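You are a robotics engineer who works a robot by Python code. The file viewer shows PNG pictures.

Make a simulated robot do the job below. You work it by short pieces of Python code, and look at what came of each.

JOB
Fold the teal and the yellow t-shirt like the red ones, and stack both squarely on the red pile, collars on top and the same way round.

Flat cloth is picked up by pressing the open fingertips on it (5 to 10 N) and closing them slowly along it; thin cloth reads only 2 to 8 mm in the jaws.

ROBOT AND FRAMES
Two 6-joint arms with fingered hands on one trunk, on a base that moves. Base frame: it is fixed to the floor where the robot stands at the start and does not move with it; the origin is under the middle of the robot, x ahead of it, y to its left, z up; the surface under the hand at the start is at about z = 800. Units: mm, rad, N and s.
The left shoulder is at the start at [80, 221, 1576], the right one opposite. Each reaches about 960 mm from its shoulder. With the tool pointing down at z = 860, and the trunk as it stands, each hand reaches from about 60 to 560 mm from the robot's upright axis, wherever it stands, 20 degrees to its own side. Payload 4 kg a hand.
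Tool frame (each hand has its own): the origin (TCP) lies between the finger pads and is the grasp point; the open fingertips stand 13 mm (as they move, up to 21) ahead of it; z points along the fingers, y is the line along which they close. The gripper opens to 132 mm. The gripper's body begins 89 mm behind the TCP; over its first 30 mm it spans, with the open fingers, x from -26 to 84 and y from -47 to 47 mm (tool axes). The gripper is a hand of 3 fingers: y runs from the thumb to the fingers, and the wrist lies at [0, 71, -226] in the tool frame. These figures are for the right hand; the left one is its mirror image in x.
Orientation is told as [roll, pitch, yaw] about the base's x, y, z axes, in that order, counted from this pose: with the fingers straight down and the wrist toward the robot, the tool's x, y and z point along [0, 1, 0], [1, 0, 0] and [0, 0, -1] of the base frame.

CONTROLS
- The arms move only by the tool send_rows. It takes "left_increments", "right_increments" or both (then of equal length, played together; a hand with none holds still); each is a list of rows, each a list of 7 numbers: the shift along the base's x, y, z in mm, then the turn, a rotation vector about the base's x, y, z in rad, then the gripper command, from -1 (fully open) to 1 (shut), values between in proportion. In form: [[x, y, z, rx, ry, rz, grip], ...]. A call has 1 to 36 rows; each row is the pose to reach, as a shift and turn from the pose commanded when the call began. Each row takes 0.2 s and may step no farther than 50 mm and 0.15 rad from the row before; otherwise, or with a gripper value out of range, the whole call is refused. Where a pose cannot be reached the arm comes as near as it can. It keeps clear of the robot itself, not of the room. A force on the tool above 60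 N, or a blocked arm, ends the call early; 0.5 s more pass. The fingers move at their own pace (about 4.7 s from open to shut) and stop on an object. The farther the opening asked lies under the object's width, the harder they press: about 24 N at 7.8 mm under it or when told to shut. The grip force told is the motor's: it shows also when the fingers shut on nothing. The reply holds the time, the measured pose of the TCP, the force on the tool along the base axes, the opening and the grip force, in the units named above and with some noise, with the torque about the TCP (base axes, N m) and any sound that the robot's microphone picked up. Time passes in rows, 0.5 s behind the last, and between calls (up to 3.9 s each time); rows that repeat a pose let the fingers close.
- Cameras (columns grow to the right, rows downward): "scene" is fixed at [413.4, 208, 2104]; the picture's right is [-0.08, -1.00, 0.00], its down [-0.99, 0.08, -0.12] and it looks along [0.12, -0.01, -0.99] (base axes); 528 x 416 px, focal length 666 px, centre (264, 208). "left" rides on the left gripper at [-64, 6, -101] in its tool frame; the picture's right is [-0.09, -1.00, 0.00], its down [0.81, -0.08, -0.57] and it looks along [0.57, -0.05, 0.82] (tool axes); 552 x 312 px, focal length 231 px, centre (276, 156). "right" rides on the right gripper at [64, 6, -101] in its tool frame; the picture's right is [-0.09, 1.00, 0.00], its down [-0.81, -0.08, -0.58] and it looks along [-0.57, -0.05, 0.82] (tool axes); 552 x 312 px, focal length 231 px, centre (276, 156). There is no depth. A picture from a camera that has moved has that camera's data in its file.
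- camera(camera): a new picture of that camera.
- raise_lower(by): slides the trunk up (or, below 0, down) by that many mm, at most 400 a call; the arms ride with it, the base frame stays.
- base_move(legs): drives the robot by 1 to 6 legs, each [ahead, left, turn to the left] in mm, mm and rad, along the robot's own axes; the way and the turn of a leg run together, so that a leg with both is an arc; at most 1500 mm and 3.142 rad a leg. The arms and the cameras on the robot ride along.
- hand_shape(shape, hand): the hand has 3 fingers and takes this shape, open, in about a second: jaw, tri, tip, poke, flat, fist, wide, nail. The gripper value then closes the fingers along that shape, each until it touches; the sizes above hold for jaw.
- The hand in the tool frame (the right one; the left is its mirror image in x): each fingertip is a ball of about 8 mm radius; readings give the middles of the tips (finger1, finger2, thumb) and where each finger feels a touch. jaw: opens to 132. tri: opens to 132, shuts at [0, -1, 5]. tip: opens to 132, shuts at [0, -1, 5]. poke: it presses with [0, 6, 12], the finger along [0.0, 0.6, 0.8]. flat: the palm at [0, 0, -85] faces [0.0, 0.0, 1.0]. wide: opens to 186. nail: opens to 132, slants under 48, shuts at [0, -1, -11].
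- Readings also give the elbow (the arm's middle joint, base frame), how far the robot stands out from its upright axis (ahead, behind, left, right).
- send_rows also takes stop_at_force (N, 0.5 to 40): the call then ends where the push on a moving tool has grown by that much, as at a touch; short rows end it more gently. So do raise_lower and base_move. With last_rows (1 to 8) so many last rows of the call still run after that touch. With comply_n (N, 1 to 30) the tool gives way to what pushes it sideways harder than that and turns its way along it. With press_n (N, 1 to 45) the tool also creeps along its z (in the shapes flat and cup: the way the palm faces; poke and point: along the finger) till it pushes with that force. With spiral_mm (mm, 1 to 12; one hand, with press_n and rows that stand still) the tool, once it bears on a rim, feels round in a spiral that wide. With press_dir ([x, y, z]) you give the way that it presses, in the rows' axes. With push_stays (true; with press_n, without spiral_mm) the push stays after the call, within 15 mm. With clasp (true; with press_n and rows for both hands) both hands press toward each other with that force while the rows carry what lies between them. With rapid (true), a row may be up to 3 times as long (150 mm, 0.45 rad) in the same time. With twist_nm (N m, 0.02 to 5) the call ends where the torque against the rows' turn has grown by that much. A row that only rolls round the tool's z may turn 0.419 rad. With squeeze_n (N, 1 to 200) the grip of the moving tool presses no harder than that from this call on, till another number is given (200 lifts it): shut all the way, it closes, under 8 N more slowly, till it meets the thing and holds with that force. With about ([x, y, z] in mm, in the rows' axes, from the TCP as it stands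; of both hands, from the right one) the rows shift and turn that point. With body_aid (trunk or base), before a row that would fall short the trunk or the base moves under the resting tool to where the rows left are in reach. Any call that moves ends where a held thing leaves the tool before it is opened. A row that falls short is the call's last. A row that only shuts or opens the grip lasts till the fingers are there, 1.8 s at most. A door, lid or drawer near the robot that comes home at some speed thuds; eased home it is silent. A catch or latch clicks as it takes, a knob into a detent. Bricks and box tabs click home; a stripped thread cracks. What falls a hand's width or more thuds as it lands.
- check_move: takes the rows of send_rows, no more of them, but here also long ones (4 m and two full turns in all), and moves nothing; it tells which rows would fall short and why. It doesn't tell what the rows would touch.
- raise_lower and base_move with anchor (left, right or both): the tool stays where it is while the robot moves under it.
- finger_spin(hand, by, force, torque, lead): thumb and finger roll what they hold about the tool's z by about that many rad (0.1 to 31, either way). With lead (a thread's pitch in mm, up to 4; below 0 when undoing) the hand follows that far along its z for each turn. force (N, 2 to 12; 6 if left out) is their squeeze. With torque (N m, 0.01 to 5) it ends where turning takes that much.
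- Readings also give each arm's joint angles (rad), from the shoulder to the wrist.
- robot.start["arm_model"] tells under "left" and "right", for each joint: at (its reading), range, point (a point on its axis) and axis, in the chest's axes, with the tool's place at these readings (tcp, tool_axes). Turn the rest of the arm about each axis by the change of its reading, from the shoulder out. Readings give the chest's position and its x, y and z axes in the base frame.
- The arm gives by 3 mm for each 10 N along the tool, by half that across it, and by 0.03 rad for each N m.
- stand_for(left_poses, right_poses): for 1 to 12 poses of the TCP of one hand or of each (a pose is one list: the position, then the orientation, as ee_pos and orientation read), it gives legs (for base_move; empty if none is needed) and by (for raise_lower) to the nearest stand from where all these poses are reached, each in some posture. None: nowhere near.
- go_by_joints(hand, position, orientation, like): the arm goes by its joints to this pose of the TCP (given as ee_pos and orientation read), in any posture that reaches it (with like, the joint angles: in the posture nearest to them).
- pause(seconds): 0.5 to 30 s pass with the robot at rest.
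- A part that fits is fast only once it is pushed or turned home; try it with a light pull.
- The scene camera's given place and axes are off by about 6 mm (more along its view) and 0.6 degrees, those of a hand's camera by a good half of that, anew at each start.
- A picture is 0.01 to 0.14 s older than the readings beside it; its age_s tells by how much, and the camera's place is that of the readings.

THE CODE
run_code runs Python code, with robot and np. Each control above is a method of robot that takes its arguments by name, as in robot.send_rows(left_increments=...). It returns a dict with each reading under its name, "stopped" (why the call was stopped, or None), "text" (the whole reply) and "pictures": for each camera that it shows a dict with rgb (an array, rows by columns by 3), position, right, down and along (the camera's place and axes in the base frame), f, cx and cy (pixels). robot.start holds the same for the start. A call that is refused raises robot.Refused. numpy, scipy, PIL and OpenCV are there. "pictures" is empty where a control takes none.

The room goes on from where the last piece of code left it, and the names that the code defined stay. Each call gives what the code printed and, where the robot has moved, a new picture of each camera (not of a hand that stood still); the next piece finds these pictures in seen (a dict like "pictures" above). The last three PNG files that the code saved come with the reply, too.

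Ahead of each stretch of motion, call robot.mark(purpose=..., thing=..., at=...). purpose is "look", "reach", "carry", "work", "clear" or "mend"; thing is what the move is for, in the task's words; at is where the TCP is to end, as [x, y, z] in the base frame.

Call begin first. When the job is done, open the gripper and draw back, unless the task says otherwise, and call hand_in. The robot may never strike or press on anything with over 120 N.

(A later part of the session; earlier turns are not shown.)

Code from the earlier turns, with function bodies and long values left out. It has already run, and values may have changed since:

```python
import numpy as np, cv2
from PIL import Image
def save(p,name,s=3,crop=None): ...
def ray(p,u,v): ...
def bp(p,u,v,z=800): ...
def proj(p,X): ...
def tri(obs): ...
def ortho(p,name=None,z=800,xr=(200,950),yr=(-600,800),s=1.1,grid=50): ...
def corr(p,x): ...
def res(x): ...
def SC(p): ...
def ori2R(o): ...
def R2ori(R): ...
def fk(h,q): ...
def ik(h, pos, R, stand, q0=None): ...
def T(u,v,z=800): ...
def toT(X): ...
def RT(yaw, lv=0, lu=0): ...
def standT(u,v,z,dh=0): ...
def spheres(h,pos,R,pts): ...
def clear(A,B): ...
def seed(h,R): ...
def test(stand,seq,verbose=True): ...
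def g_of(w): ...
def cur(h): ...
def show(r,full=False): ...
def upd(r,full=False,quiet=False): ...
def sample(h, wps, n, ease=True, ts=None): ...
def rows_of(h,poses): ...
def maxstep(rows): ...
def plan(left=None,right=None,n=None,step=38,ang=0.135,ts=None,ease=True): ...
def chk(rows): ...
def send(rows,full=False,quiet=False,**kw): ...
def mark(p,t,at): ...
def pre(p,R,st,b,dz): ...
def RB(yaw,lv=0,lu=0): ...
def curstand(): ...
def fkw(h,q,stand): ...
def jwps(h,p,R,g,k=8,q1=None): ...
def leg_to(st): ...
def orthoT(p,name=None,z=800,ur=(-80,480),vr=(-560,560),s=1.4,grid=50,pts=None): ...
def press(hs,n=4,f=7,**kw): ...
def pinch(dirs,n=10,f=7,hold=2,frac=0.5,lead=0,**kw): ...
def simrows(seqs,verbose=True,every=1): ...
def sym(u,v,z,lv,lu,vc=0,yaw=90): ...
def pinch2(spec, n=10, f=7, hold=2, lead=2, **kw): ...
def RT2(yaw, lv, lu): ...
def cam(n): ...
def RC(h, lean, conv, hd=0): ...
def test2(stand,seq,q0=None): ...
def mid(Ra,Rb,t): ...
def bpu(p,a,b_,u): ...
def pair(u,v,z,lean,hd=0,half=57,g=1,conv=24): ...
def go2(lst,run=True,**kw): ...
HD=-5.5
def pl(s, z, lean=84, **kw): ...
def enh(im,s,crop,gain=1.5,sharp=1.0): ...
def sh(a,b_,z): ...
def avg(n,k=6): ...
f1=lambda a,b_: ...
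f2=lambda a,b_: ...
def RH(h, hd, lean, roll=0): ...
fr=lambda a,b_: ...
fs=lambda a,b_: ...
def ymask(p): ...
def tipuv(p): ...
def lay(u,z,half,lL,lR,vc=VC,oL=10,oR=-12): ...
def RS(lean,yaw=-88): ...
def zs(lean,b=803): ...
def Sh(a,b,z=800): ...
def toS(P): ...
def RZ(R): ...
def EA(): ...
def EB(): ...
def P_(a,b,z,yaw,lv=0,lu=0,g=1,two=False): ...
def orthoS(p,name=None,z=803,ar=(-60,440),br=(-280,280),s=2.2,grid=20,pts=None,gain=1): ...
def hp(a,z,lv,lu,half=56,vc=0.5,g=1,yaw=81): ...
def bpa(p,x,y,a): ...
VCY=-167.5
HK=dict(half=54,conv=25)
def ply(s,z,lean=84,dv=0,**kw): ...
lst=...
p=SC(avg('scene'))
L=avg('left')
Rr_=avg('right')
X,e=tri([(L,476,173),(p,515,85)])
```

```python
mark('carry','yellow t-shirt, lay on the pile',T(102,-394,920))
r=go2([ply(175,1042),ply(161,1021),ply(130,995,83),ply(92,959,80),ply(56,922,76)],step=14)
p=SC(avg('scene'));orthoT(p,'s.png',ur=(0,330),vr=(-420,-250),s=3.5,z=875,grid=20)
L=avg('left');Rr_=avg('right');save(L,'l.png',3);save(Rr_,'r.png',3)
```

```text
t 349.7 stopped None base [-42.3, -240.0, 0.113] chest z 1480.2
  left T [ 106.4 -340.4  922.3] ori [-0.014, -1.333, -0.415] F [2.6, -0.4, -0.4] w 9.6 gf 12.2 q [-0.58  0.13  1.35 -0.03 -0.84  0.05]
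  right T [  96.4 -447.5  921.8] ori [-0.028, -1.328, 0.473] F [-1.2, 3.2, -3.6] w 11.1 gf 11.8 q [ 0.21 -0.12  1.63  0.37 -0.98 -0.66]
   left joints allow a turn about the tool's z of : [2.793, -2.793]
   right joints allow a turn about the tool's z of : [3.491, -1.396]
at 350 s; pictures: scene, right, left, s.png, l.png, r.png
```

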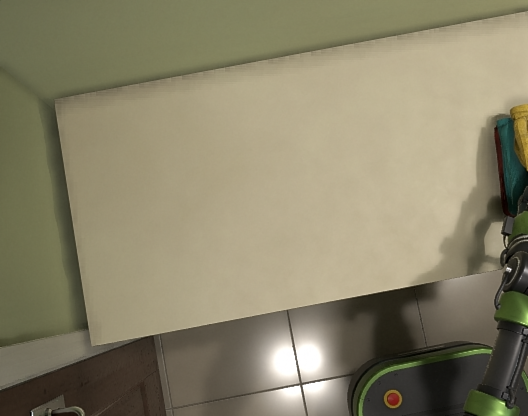

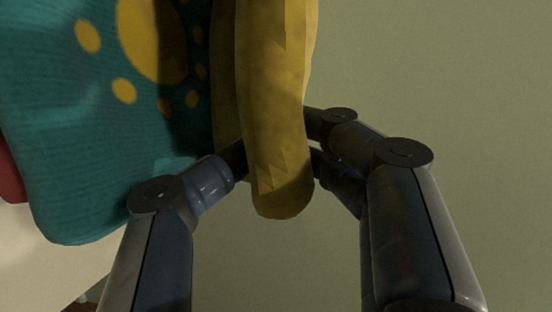

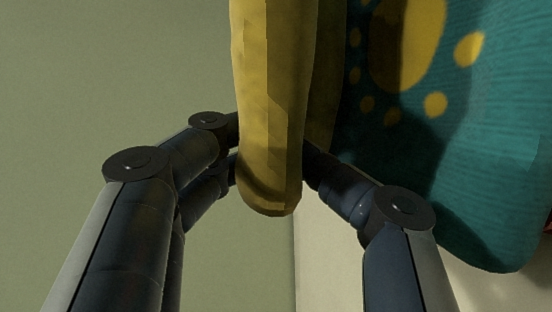

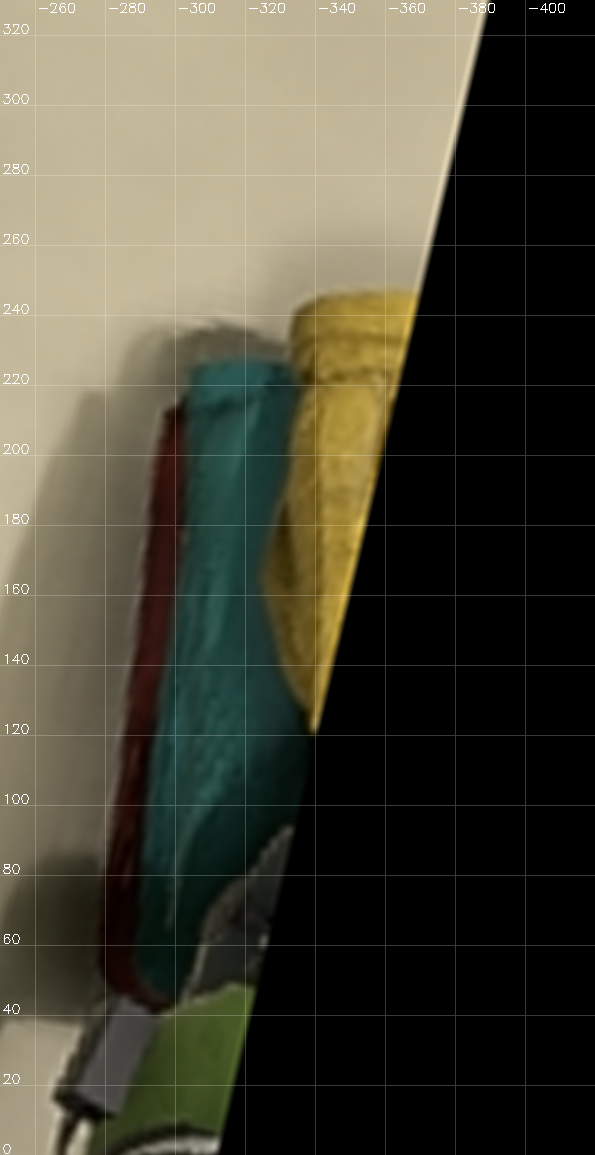

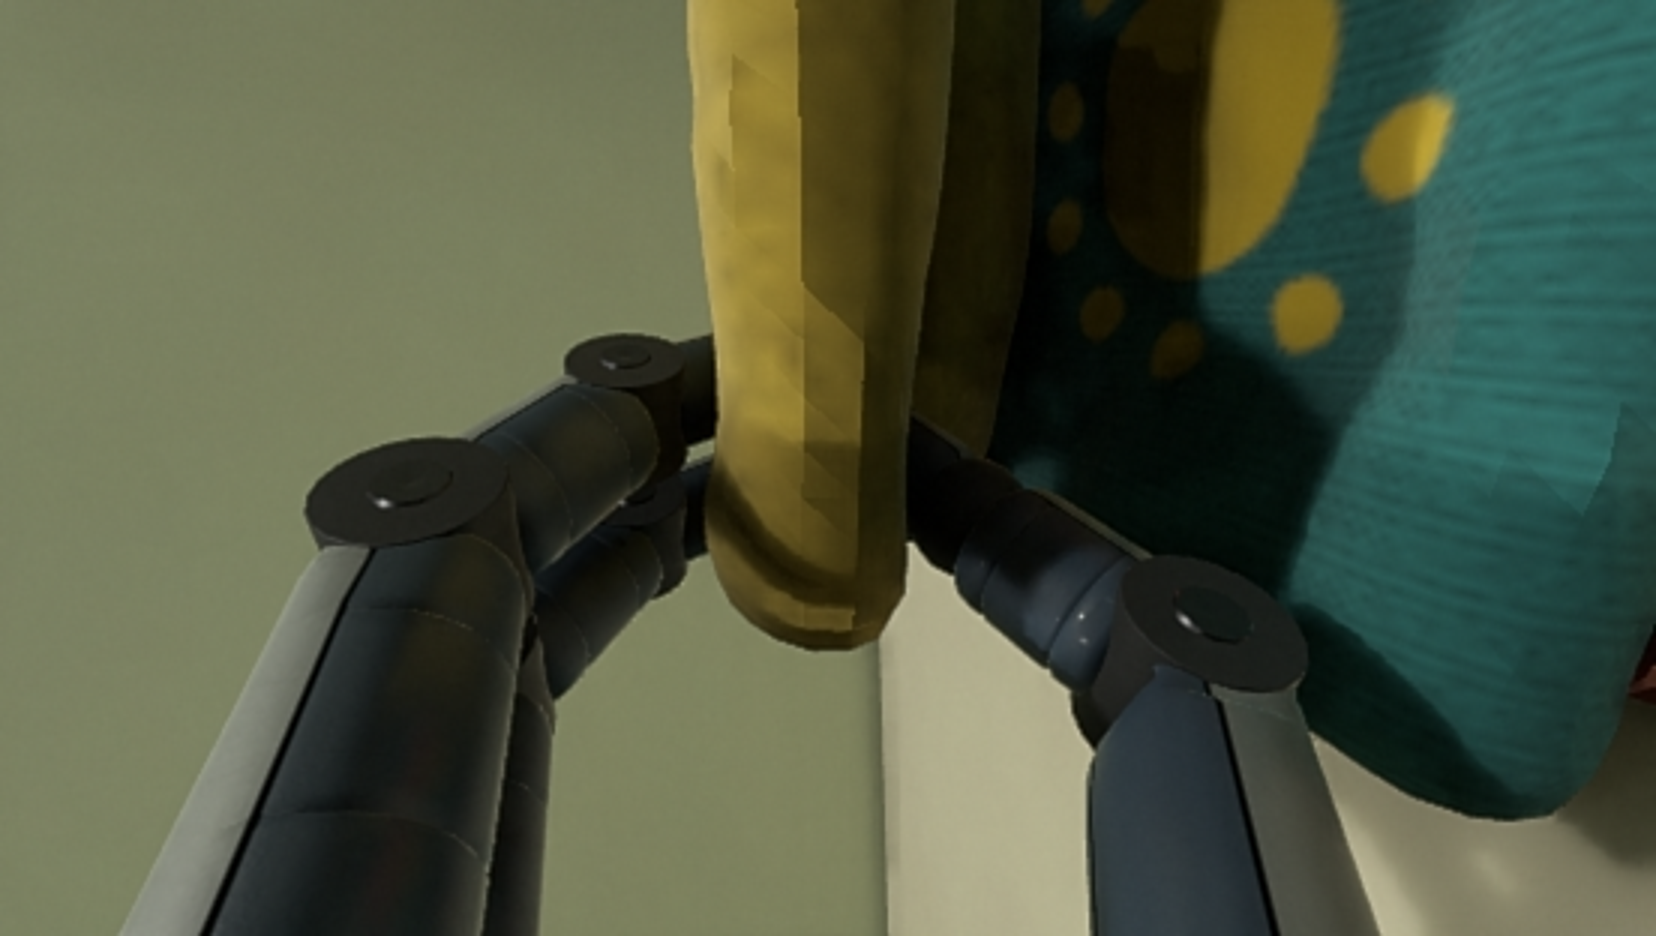

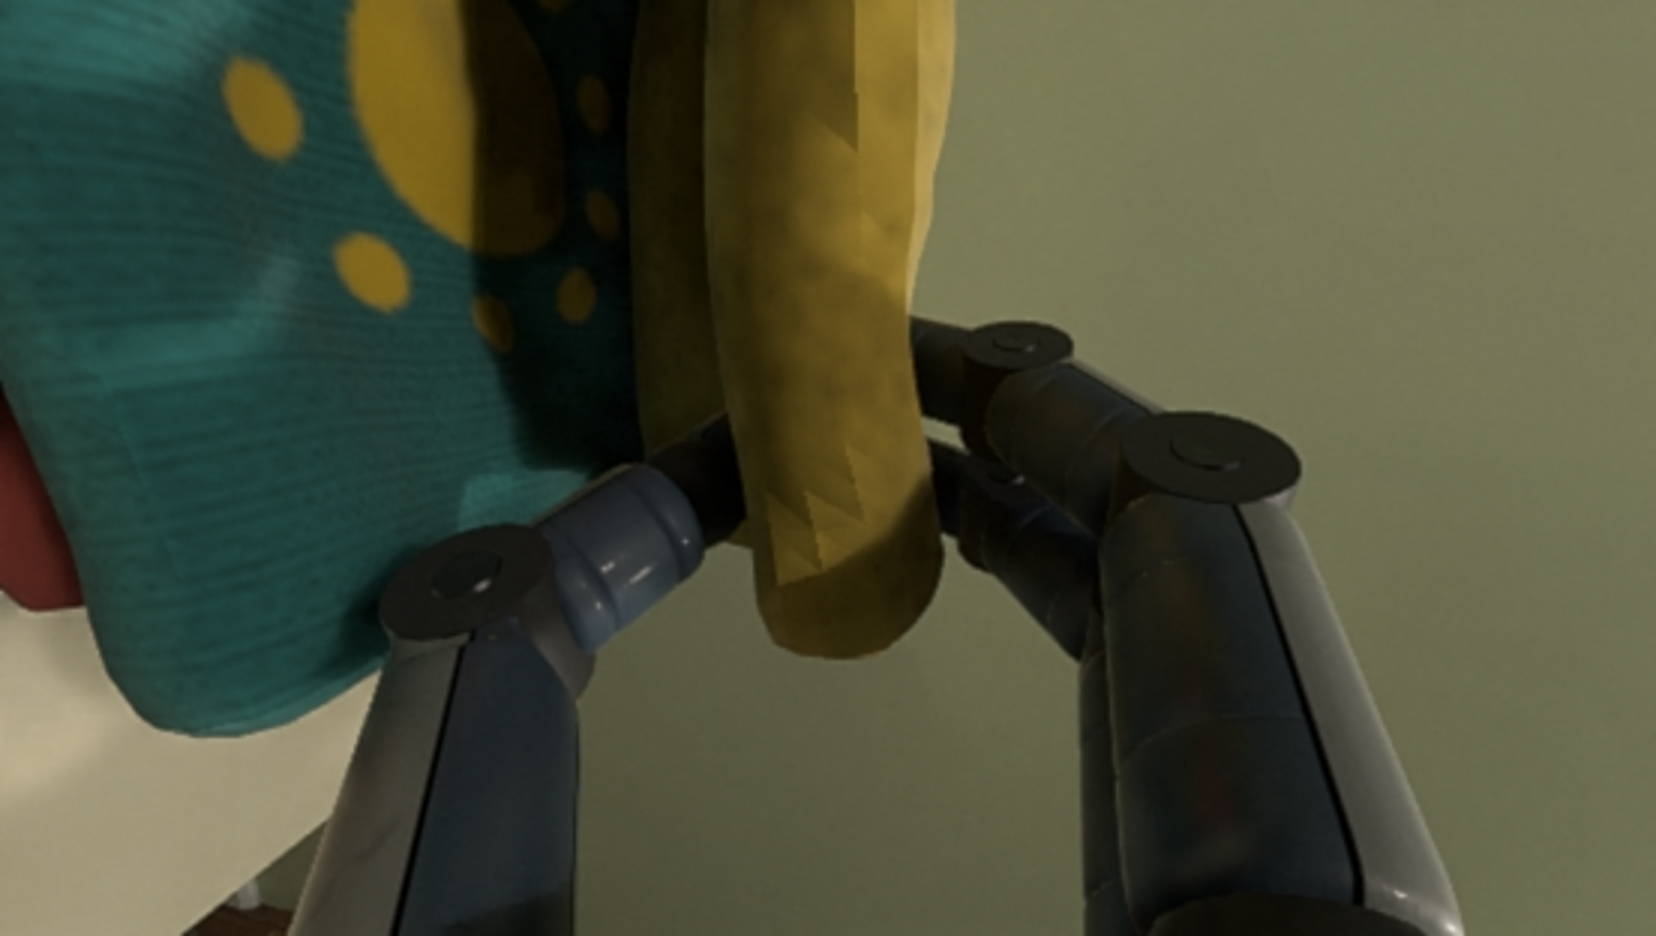

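```python
mark('carry','yellow t-shirt, lay on the pile',T(80,-392,893))
r=go2([ply(44,906,72,dv=1),ply(34,893,68,dv=1.5)],n=6,stop_at_force=6)
p=SC(avg('scene'));orthoT(p,'s.png',ur=(0,330),vr=(-420,-250),s=3.5,z=875,grid=20)
L=avg('left');Rr_=avg('right');save(L,'l.png',2);save(Rr_,'r.png',2)
```

```text
t 351.8 stopped None base [-42.3, -240.0, 0.113] chest z 1480.2
  left T [  85.1 -336.5  893.2] ori [-0.004, -1.182, -0.426] F [2.8, -1.0, -0.1] w 9.6 gf 12.0 q [-0.6   0.13  1.35 -0.03 -1.    0.07]
  right T [  74.4 -444.6  893.2] ori [0.009, -1.187, 0.438] F [-0.8, 3.1, -3.6] w 11.1 gf 12.4 q [ 0.18 -0.13  1.64  0.27 -1.09 -0.59]
   left joints allow a turn about the tool's z of : [2.967, -2.793]
   right joints allow a turn about the tool's z of : [3.491, -1.745]
at 354 s; pictures: scene, right, left, s.png, l.png, r.png
```

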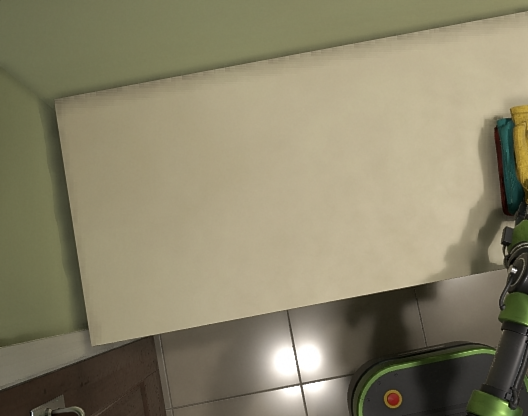

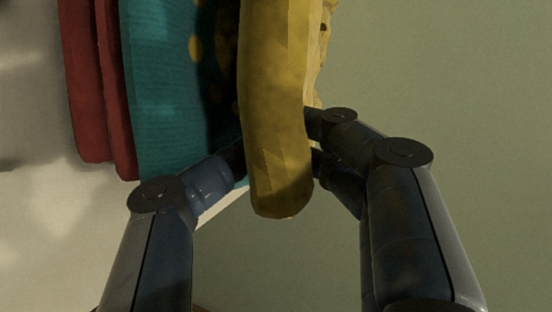

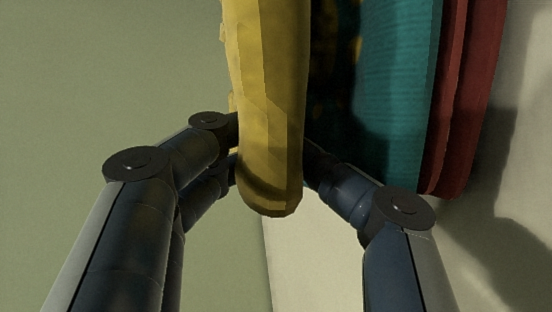

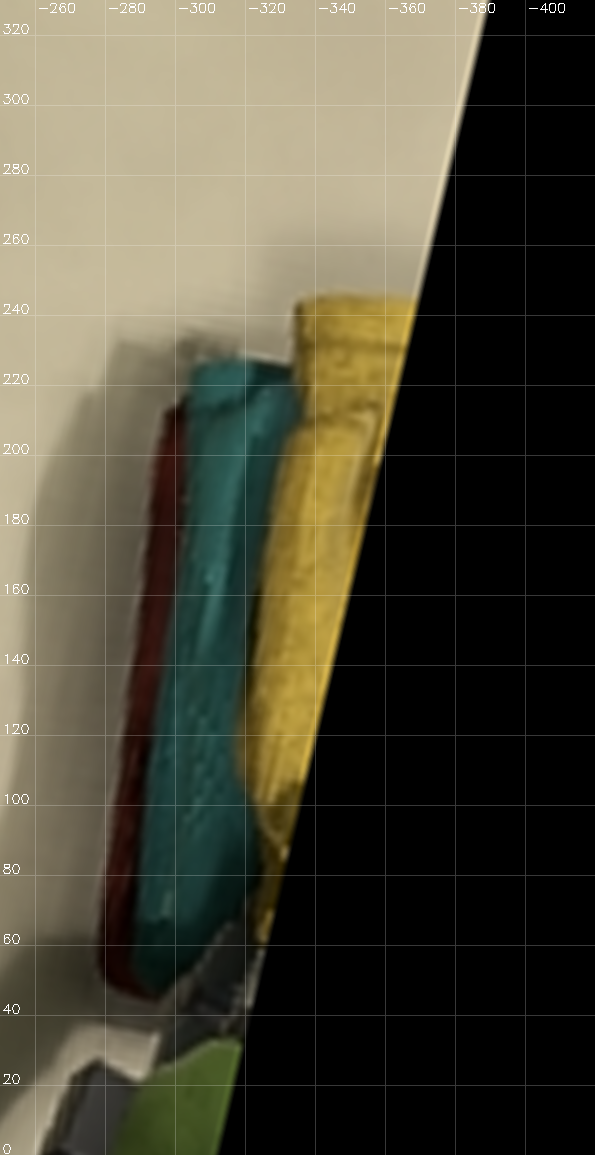

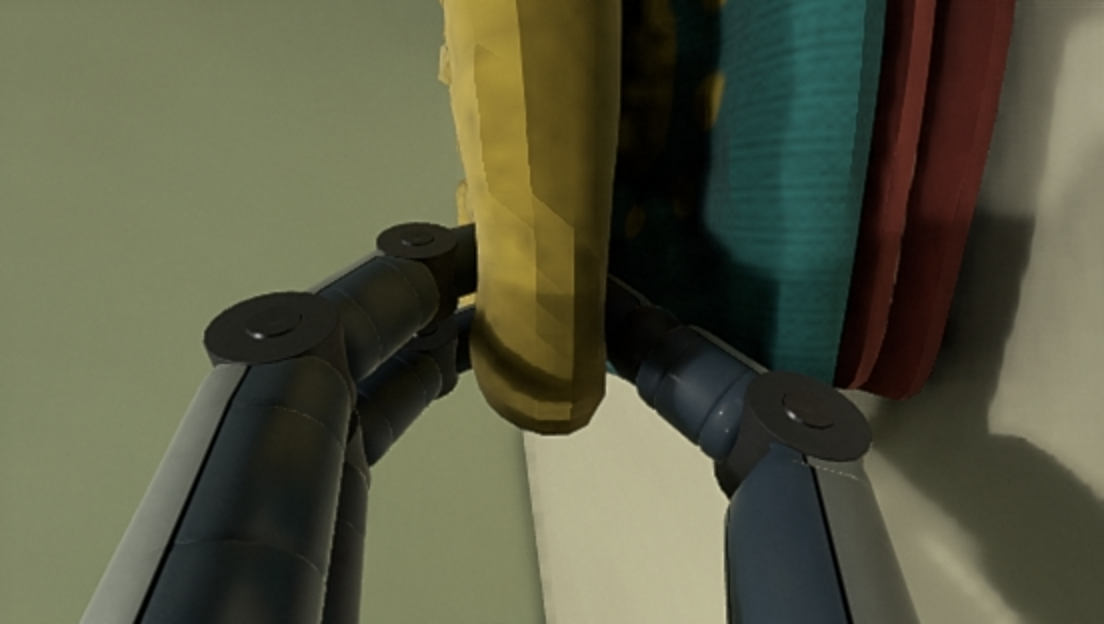

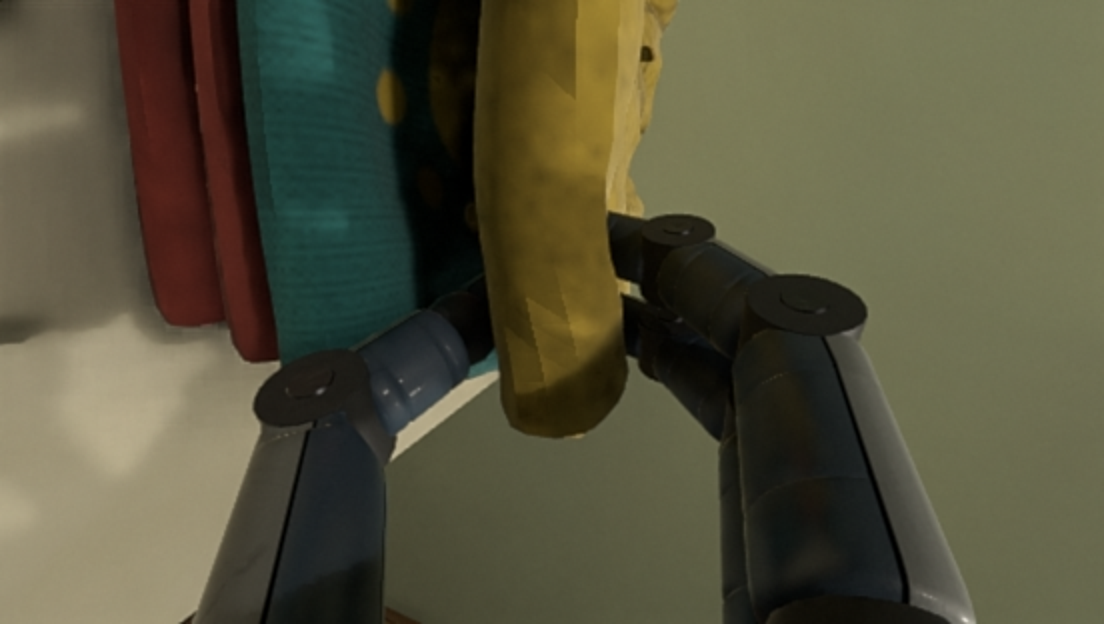

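```python
def toP(P):
    t=toT(P);c,s=np.cos(np.radians(HD)),np.sin(np.radians(HD));d=t[:2]-np.array([46,-389.])
    return np.array([d[0]*c+d[1]*s,-d[0]*s+d[1]*c,t[2]])
def bps(p,x,y,s_):
    o,d=ray(p,x,y);e=toP(o+d)-toP(o);t=(s_-toP(o)[0])/e[0];return toP(o+d*t).round()
for z in (828,834): print('red top',z,toP(bp(L,426,195,z)).round(),toP(bp(Rr_,129,181,z)).round())
for z in (808,812): print('red low',z,toP(bp(L,450,200,z)).round(),toP(bp(Rr_,92,163,z)).round())
for s_ in (0,5,10): print('red top s',s_,bps(L,426,195,s_),bps(Rr_,129,181,s_),'low',bps(L,450,200,s_),bps(Rr_,92,163,s_))
for s_ in (2,8,14): print('yellow',s_,bps(L,275,217,s_),bps(Rr_,277,219,s_))
print(toP(cur('left')[0]),toP(cur('right')[0]))
for q in [(50,-307),(39,-465),(205,-489),(226,-324)]: print(toP(T(*q)).round())
```

```text
red top 828 [ -2.  86. 828.] [  1. -76. 828.]
red top 834 [ -6.  83. 834.] [ -4. -74. 834.]
red low 808 [ -2.  93. 808.] [ -4. -69. 808.]
red low 812 [ -4.  91. 812.] [ -6. -68. 812.]
red top s 0 [ -0.  87. 825.] [  0. -76. 829.] low [  0.  95. 805.] [  0. -71. 800.]
red top s 5 [  5.  90. 817.] [  5. -79. 822.] low [  5.  98. 796.] [  5. -73. 791.]
red top s 10 [ 10.  94. 810.] [ 10. -81. 815.] low [ 10. 102. 787.] [ 10. -76. 782.]
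yellow 2 [  2.  78. 909.] [  2. -77. 909.]
yellow 8 [  8.  82. 907.] [  8. -80. 907.]
yellow 14 [ 14.  85. 905.] [ 14. -83. 905.]
[ 33.88   55.967 893.2  ] [ 33.632 -52.635 893.2  ]
[ -4.  82. 800.]
[  0. -76. 800.]
[168. -84. 800.]
[173.  82. 800.]
at 354 s; pictures: none, as the robot has not moved
```

```python
mark('clear','yellow t-shirt on the pile',T(52,-262,916))
lst=[ply(34,900,68,dv=3.5,g=g_of(24)),ply(34,907,68,dv=3.5,half=57,g=g_of(44)),ply(21,908,68,dv=3.5,half=99,g=g_of(46)),ply(-4,916,66,dv=3.5,half=124,g=g_of(46))]
r=go2(lst,n=14,ts=np.array([3,6,11,14.]),ease=False)
p=SC(avg('scene'));orthoT(p,'s.png',ur=(0,330),vr=(-420,-250),s=3.5,z=875,grid=20)
L=avg('left');Rr_=avg('right');save(L,'l.png',3);save(Rr_,'r.png',3)
```

```text
t 357.8 stopped None base [-42.3, -240.0, 0.113] chest z 1480.2
  left T [  54.4 -262.   915.6] ori [0.003, -1.155, -0.433] F [2.1, 0.0, -0.8] w 45.3 gf 0.1 q [-0.48 -0.04  1.64  0.03 -1.13 -0.07]
  right T [  31.  -508.7  915.7] ori [-0.01, -1.15, 0.45] F [-0.4, 3.0, -3.3] w 45.6 gf 0.0 q [ 0.4  -0.2   1.78  0.31 -1.25 -0.78]
   left joints allow a turn about the tool's z of : [2.793, -2.967]
   right joints allow a turn about the tool's z of : [4.189, -1.571]
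at 358 s; pictures: scene, right, left, s.png, l.png, r.png
```

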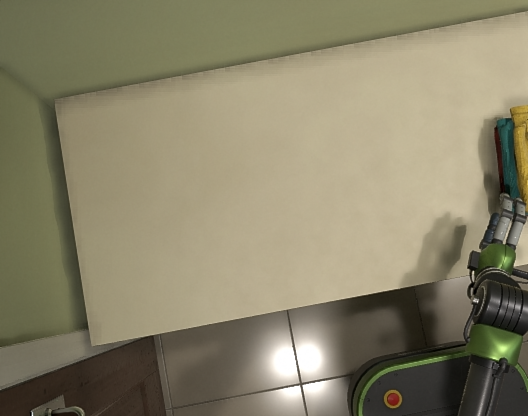

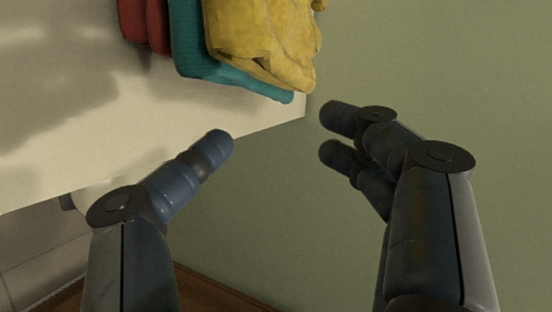

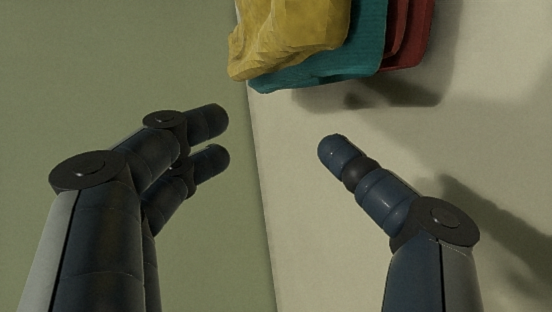

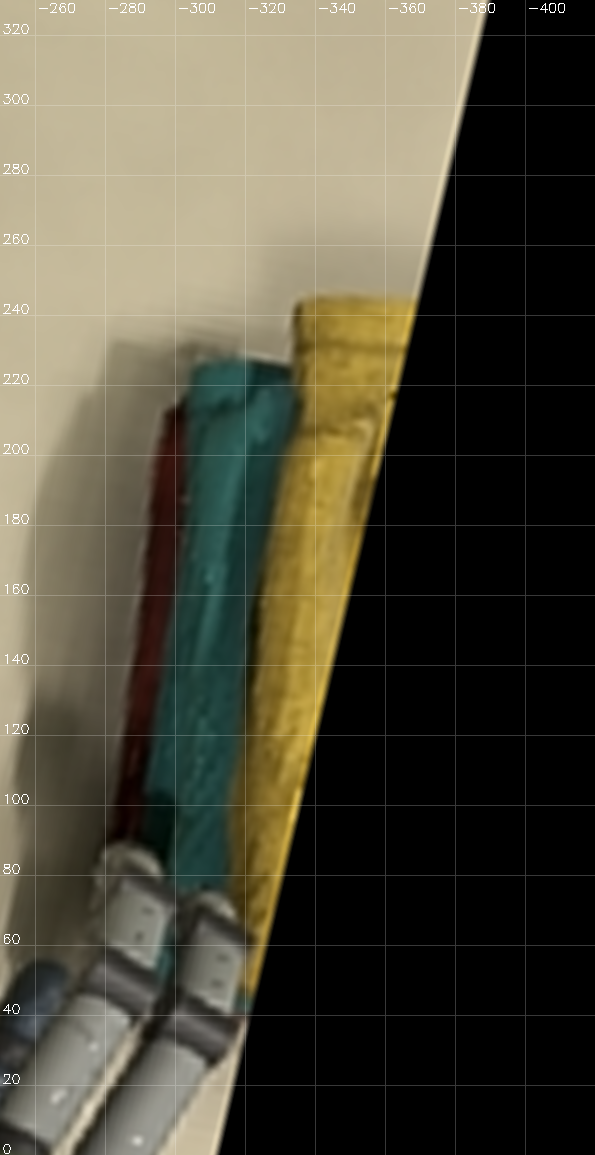

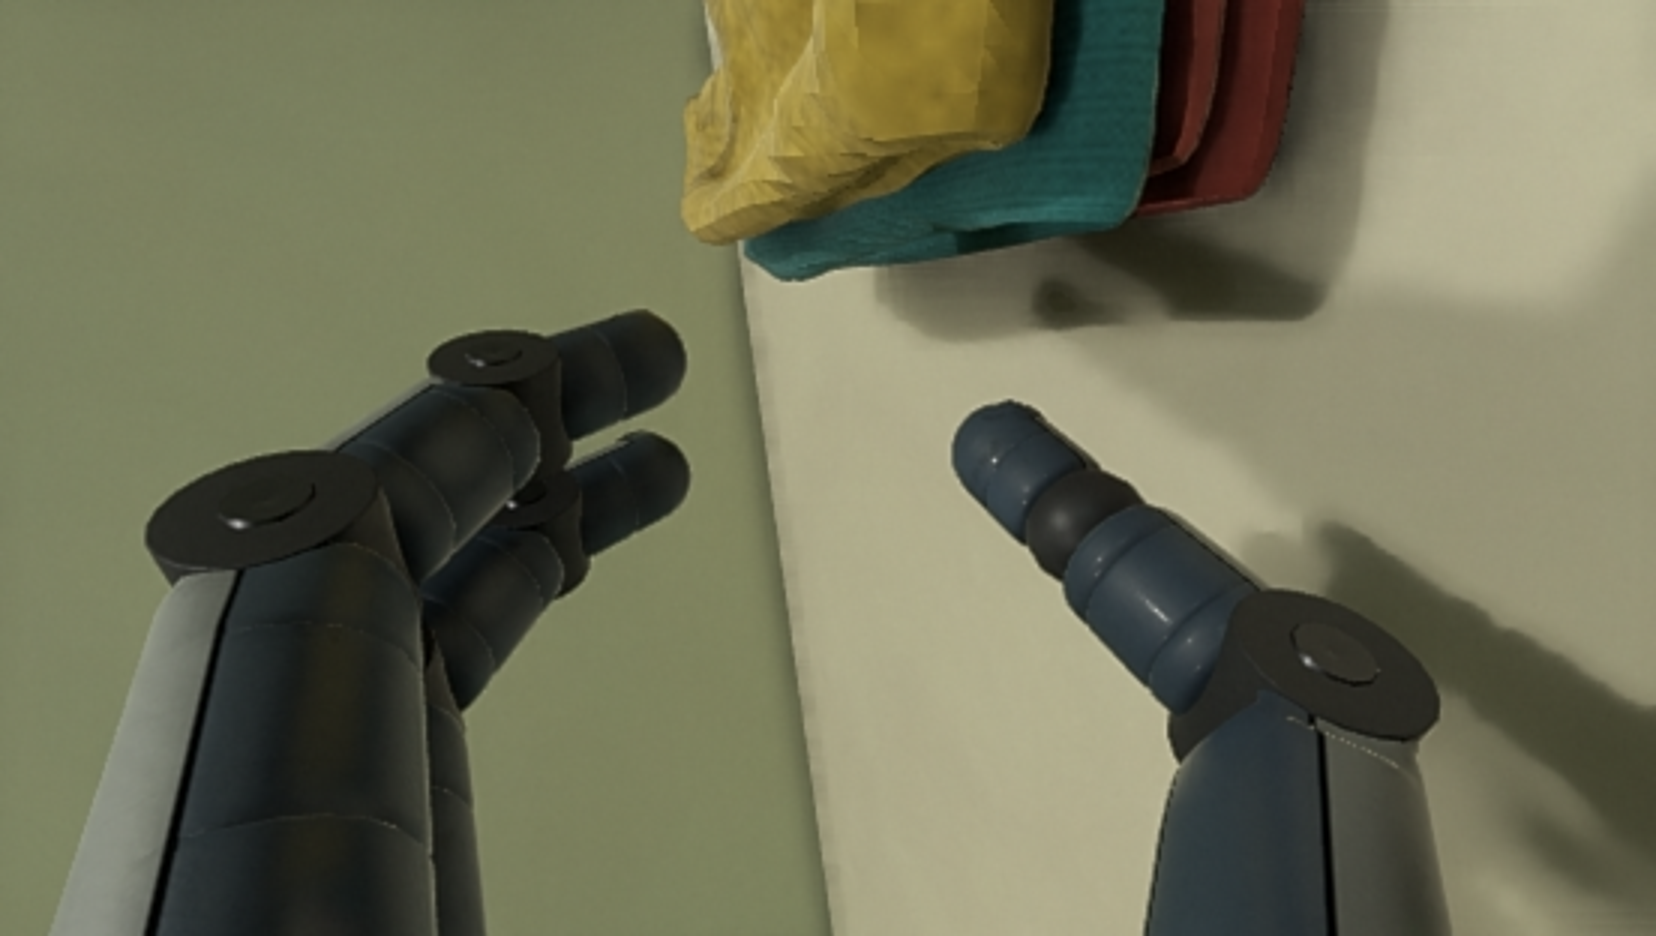

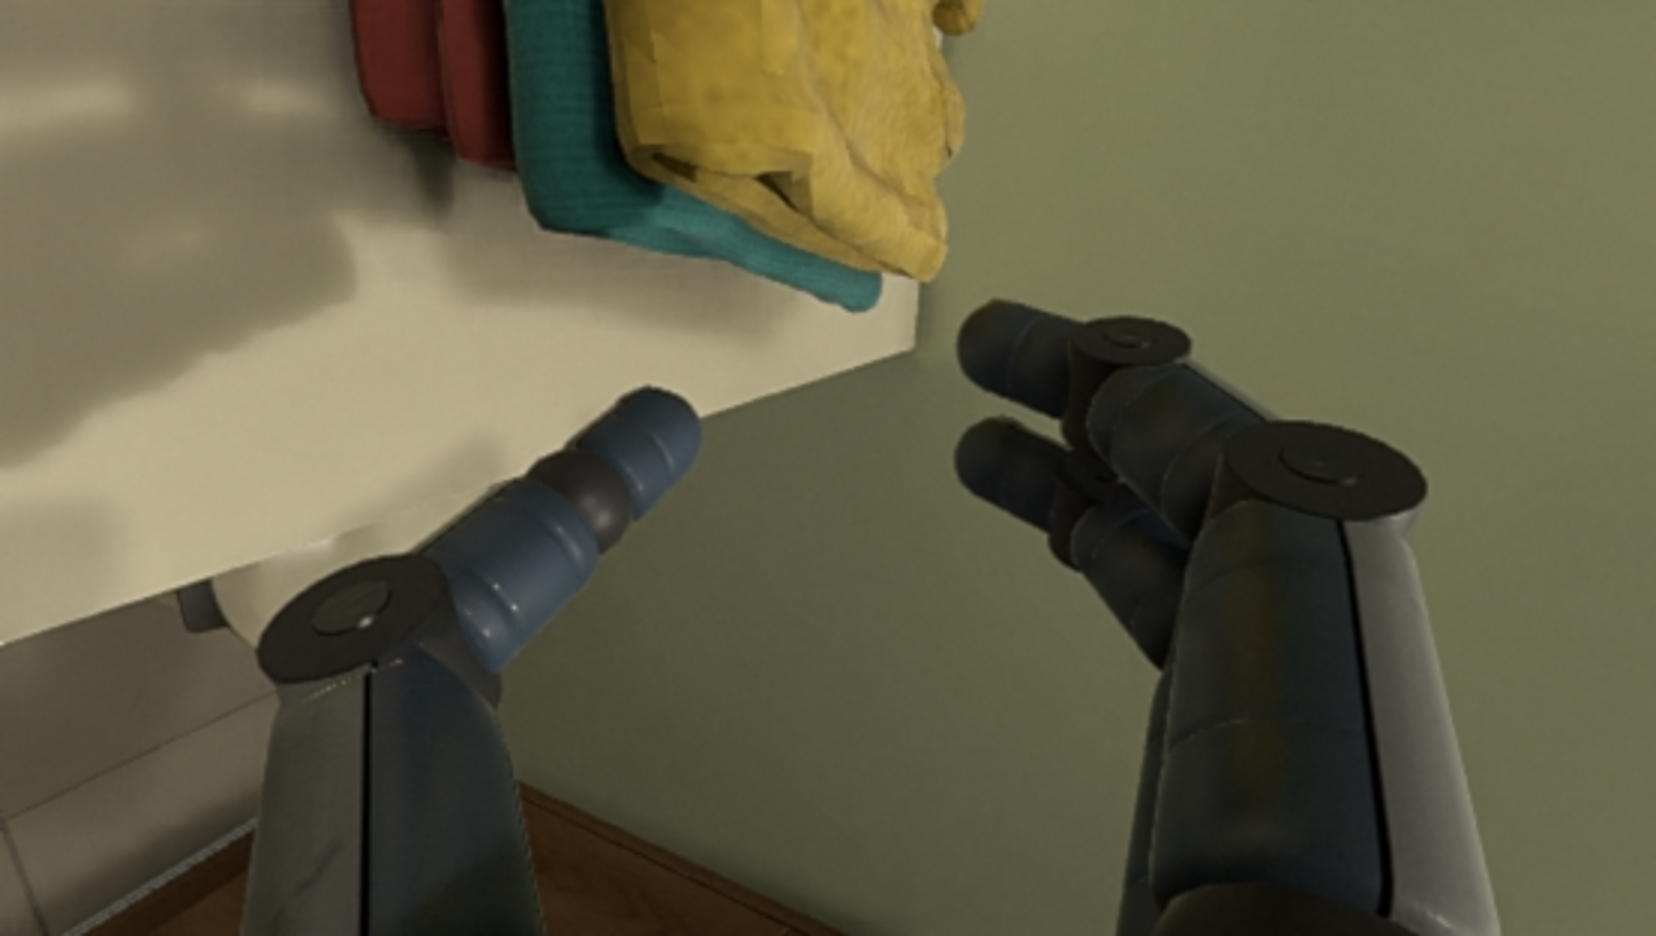

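```python
Rl1,Rr1=RT2(90,14,-55),RT2(-90,-14,-55)
Rl0,Rr0=cur('left')[1],cur('right')[1]
wl=[(T(35,-250,965),mid(Rl0,Rl1,0.25),g_of(66)),(T(10,-262,1065),Rl1,-1)]
wr=[(T(12,-520,965),mid(Rr0,Rr1,0.25),g_of(66)),(T(-12,-505,1065),Rr1,-1)]
ts=np.array([1,3.6])
simrows([{'left':a,'right':b_} for a,b_ in zip(sample('left',wl,17,True,ts),sample('right',wr,17,True,ts))],every=2)
rows=plan(left=wl,right=wr,ts=ts,n=17);print([maxstep(v) for v in rows.values()]);c=chk(rows)
def fut(p,h,P1,R1):
    P0,Rc=cur(h);D=R1@Rc.T;q=dict(p);q['position']=P1+D@(np.array(p['position'])-P0)
    for k in('right','down','along'):q[k]=D@np.array(p[k])
    return q
C=np.array([T(50,-307,890),T(39,-465,890),T(225,-489,890),T(240,-324,890)])
print(proj(fut(L,'left',*wl[-1][:2]),C).round(),proj(fut(Rr_,'right',*wr[-1][:2]),C).round())
```

```text
0  l e=0 q=[-0.47 -0.06  1.64  0.05 -1.14 -0.07] wall=378 wr=[ -99. -170. 1073.] r e=0 q=[ 0.4  -0.2   1.79  0.31 -1.26 -0.76] wall=402 wr=[-137. -568. 1075.] clr 171
2  l e=0 q=[-0.45 -0.08  1.71  0.14 -1.18  0.  ] wall=385 wr=[-105. -161. 1088.] r e=0 q=[ 0.43 -0.2   1.84  0.37 -1.38 -0.68] wall=409 wr=[-140. -579. 1091.] clr 176
4  l e=0 q=[-0.42 -0.12  1.82  0.27 -1.23  0.16] wall=395 wr=[-113. -148. 1111.] r e=0 q=[ 0.49 -0.2   1.91  0.48 -1.55 -0.52] wall=418 wr=[-146. -595. 1117.] clr 185
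6  l e=0 q=[-0.41 -0.14  1.89  0.42 -1.24  0.35] wall=402 wr=[-120. -139. 1129.] r e=0 q=[ 0.53 -0.19  1.96  0.62 -1.69 -0.3 ] wall=425 wr=[-150. -607. 1136.] clr 191
8  l e=0 q=[-0.4  -0.16  1.96  0.55 -1.22  0.57] wall=409 wr=[-128. -133. 1144.] r e=0 q=[ 0.57 -0.18  2.    0.78 -1.79 -0.05] wall=432 wr=[-155. -618. 1153.] clr 204
10  l e=0 q=[-0.4  -0.18  2.02  0.65 -1.15  0.79] wall=415 wr=[-137. -130. 1158.] r e=0 q=[ 0.6  -0.18  2.03  0.94 -1.84  0.22] wall=437 wr=[-161. -626. 1165.] clr 222
12  l e=0 q=[-0.41 -0.2   2.06  0.72 -1.04  1.04] wall=419 wr=[-146. -131. 1169.] r e=0 q=[ 0.62 -0.18  2.06  1.11 -1.84  0.5 ] wall=441 wr=[-169. -630. 1174.] clr 213
14  l e=0 q=[-0.44 -0.21  2.1   0.74 -0.93  1.26] wall=422 wr=[-153. -136. 1178.] r e=0 q=[ 0.63 -0.2   2.09  1.23 -1.79  0.73] wall=444 wr=[-175. -629. 1179.] clr 202
16  l e=0 q=[-0.45 -0.21  2.1   0.74 -0.89  1.34] wall=422 wr=[-155. -139. 1181.] r e=0 q=[ 0.64 -0.2   2.1   1.27 -1.76  0.8 ] wall=444 wr=[-177. -628. 1181.] clr 198
[(np.float64(14.424262805045034), np.float64(0.14277202144145842)), (np.float64(14.338704693016389), np.float64(0.13500830431143016))]
rows [17, 17] check: every row is in reach
left fingertips at the last pose, as now bent (base frame): [[485.0, -185.0, 1068.0], [471.0, -187.0, 1048.0], [471.0, -248.0, 1067.0]]
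right fingertips at the last pose, as now bent (base frame): [[494.0, -486.0, 1067.0], [480.0, -488.0, 1048.0], [467.0, -428.0, 1067.0]]
[[277. 166.]
 [381. 165.]
 [362.  63.]
 [270.  52.]] [[180. 144.]
 [280. 157.]
 [311.  45.]
 [217.  44.]]
at 358 s; pictures: scene
```

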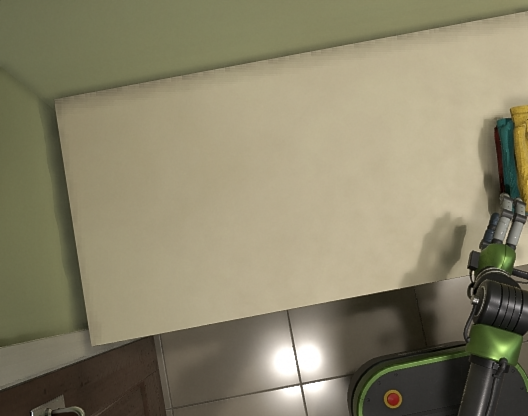

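```python
mark('clear','yellow t-shirt on the pile',T(10,-262,1065))
r=send(rows)
p=SC(avg('scene'))
L=avg('left');Rr_=avg('right')
Image.fromarray(enh(L['rgb'],6,(220,10,420,230),1.15,0.6)).save('l.png');Image.fromarray(enh(Rr_['rgb'],6,(140,0,350,220),1.15,0.6)).save('r.png')
red=[(50,-307),(39,-465),(205,-489),(226,-324)]
a=orthoT(L,None,ur=(-10,290),vr=(-530,-260),s=2.8,z=895,grid=20,pts=red);b=orthoT(Rr_,None,ur=(-10,290),vr=(-530,-260),s=2.8,z=895,grid=20,pts=red)
Image.fromarray(np.hstack([a,b])).save('o.png')
```

```text
t 361.6 stopped None base [-42.3, -240.0, 0.113] chest z 1480.1
  left T [  10.3 -261.8 1065.4] ori [-0.97, 0.143, 1.471] F [3.1, -0.2, -1.1] w 132.0 gf 0.0 q [-0.46 -0.2   2.1   0.74 -0.89  1.35]
  right T [ -12.1 -504.4 1065. ] ori [0.974, 0.14, -1.264] F [0.0, 2.8, -3.7] w 132.0 gf 0.1 q [ 0.64 -0.19  2.1   1.27 -1.77  0.8 ]
   left joints allow a turn about the tool's z of : [5.061, -0.698]
   right joints allow a turn about the tool's z of : [1.396, -0.873]
at 362 s; pictures: scene, right, left, l.png, r.png, o.png
```

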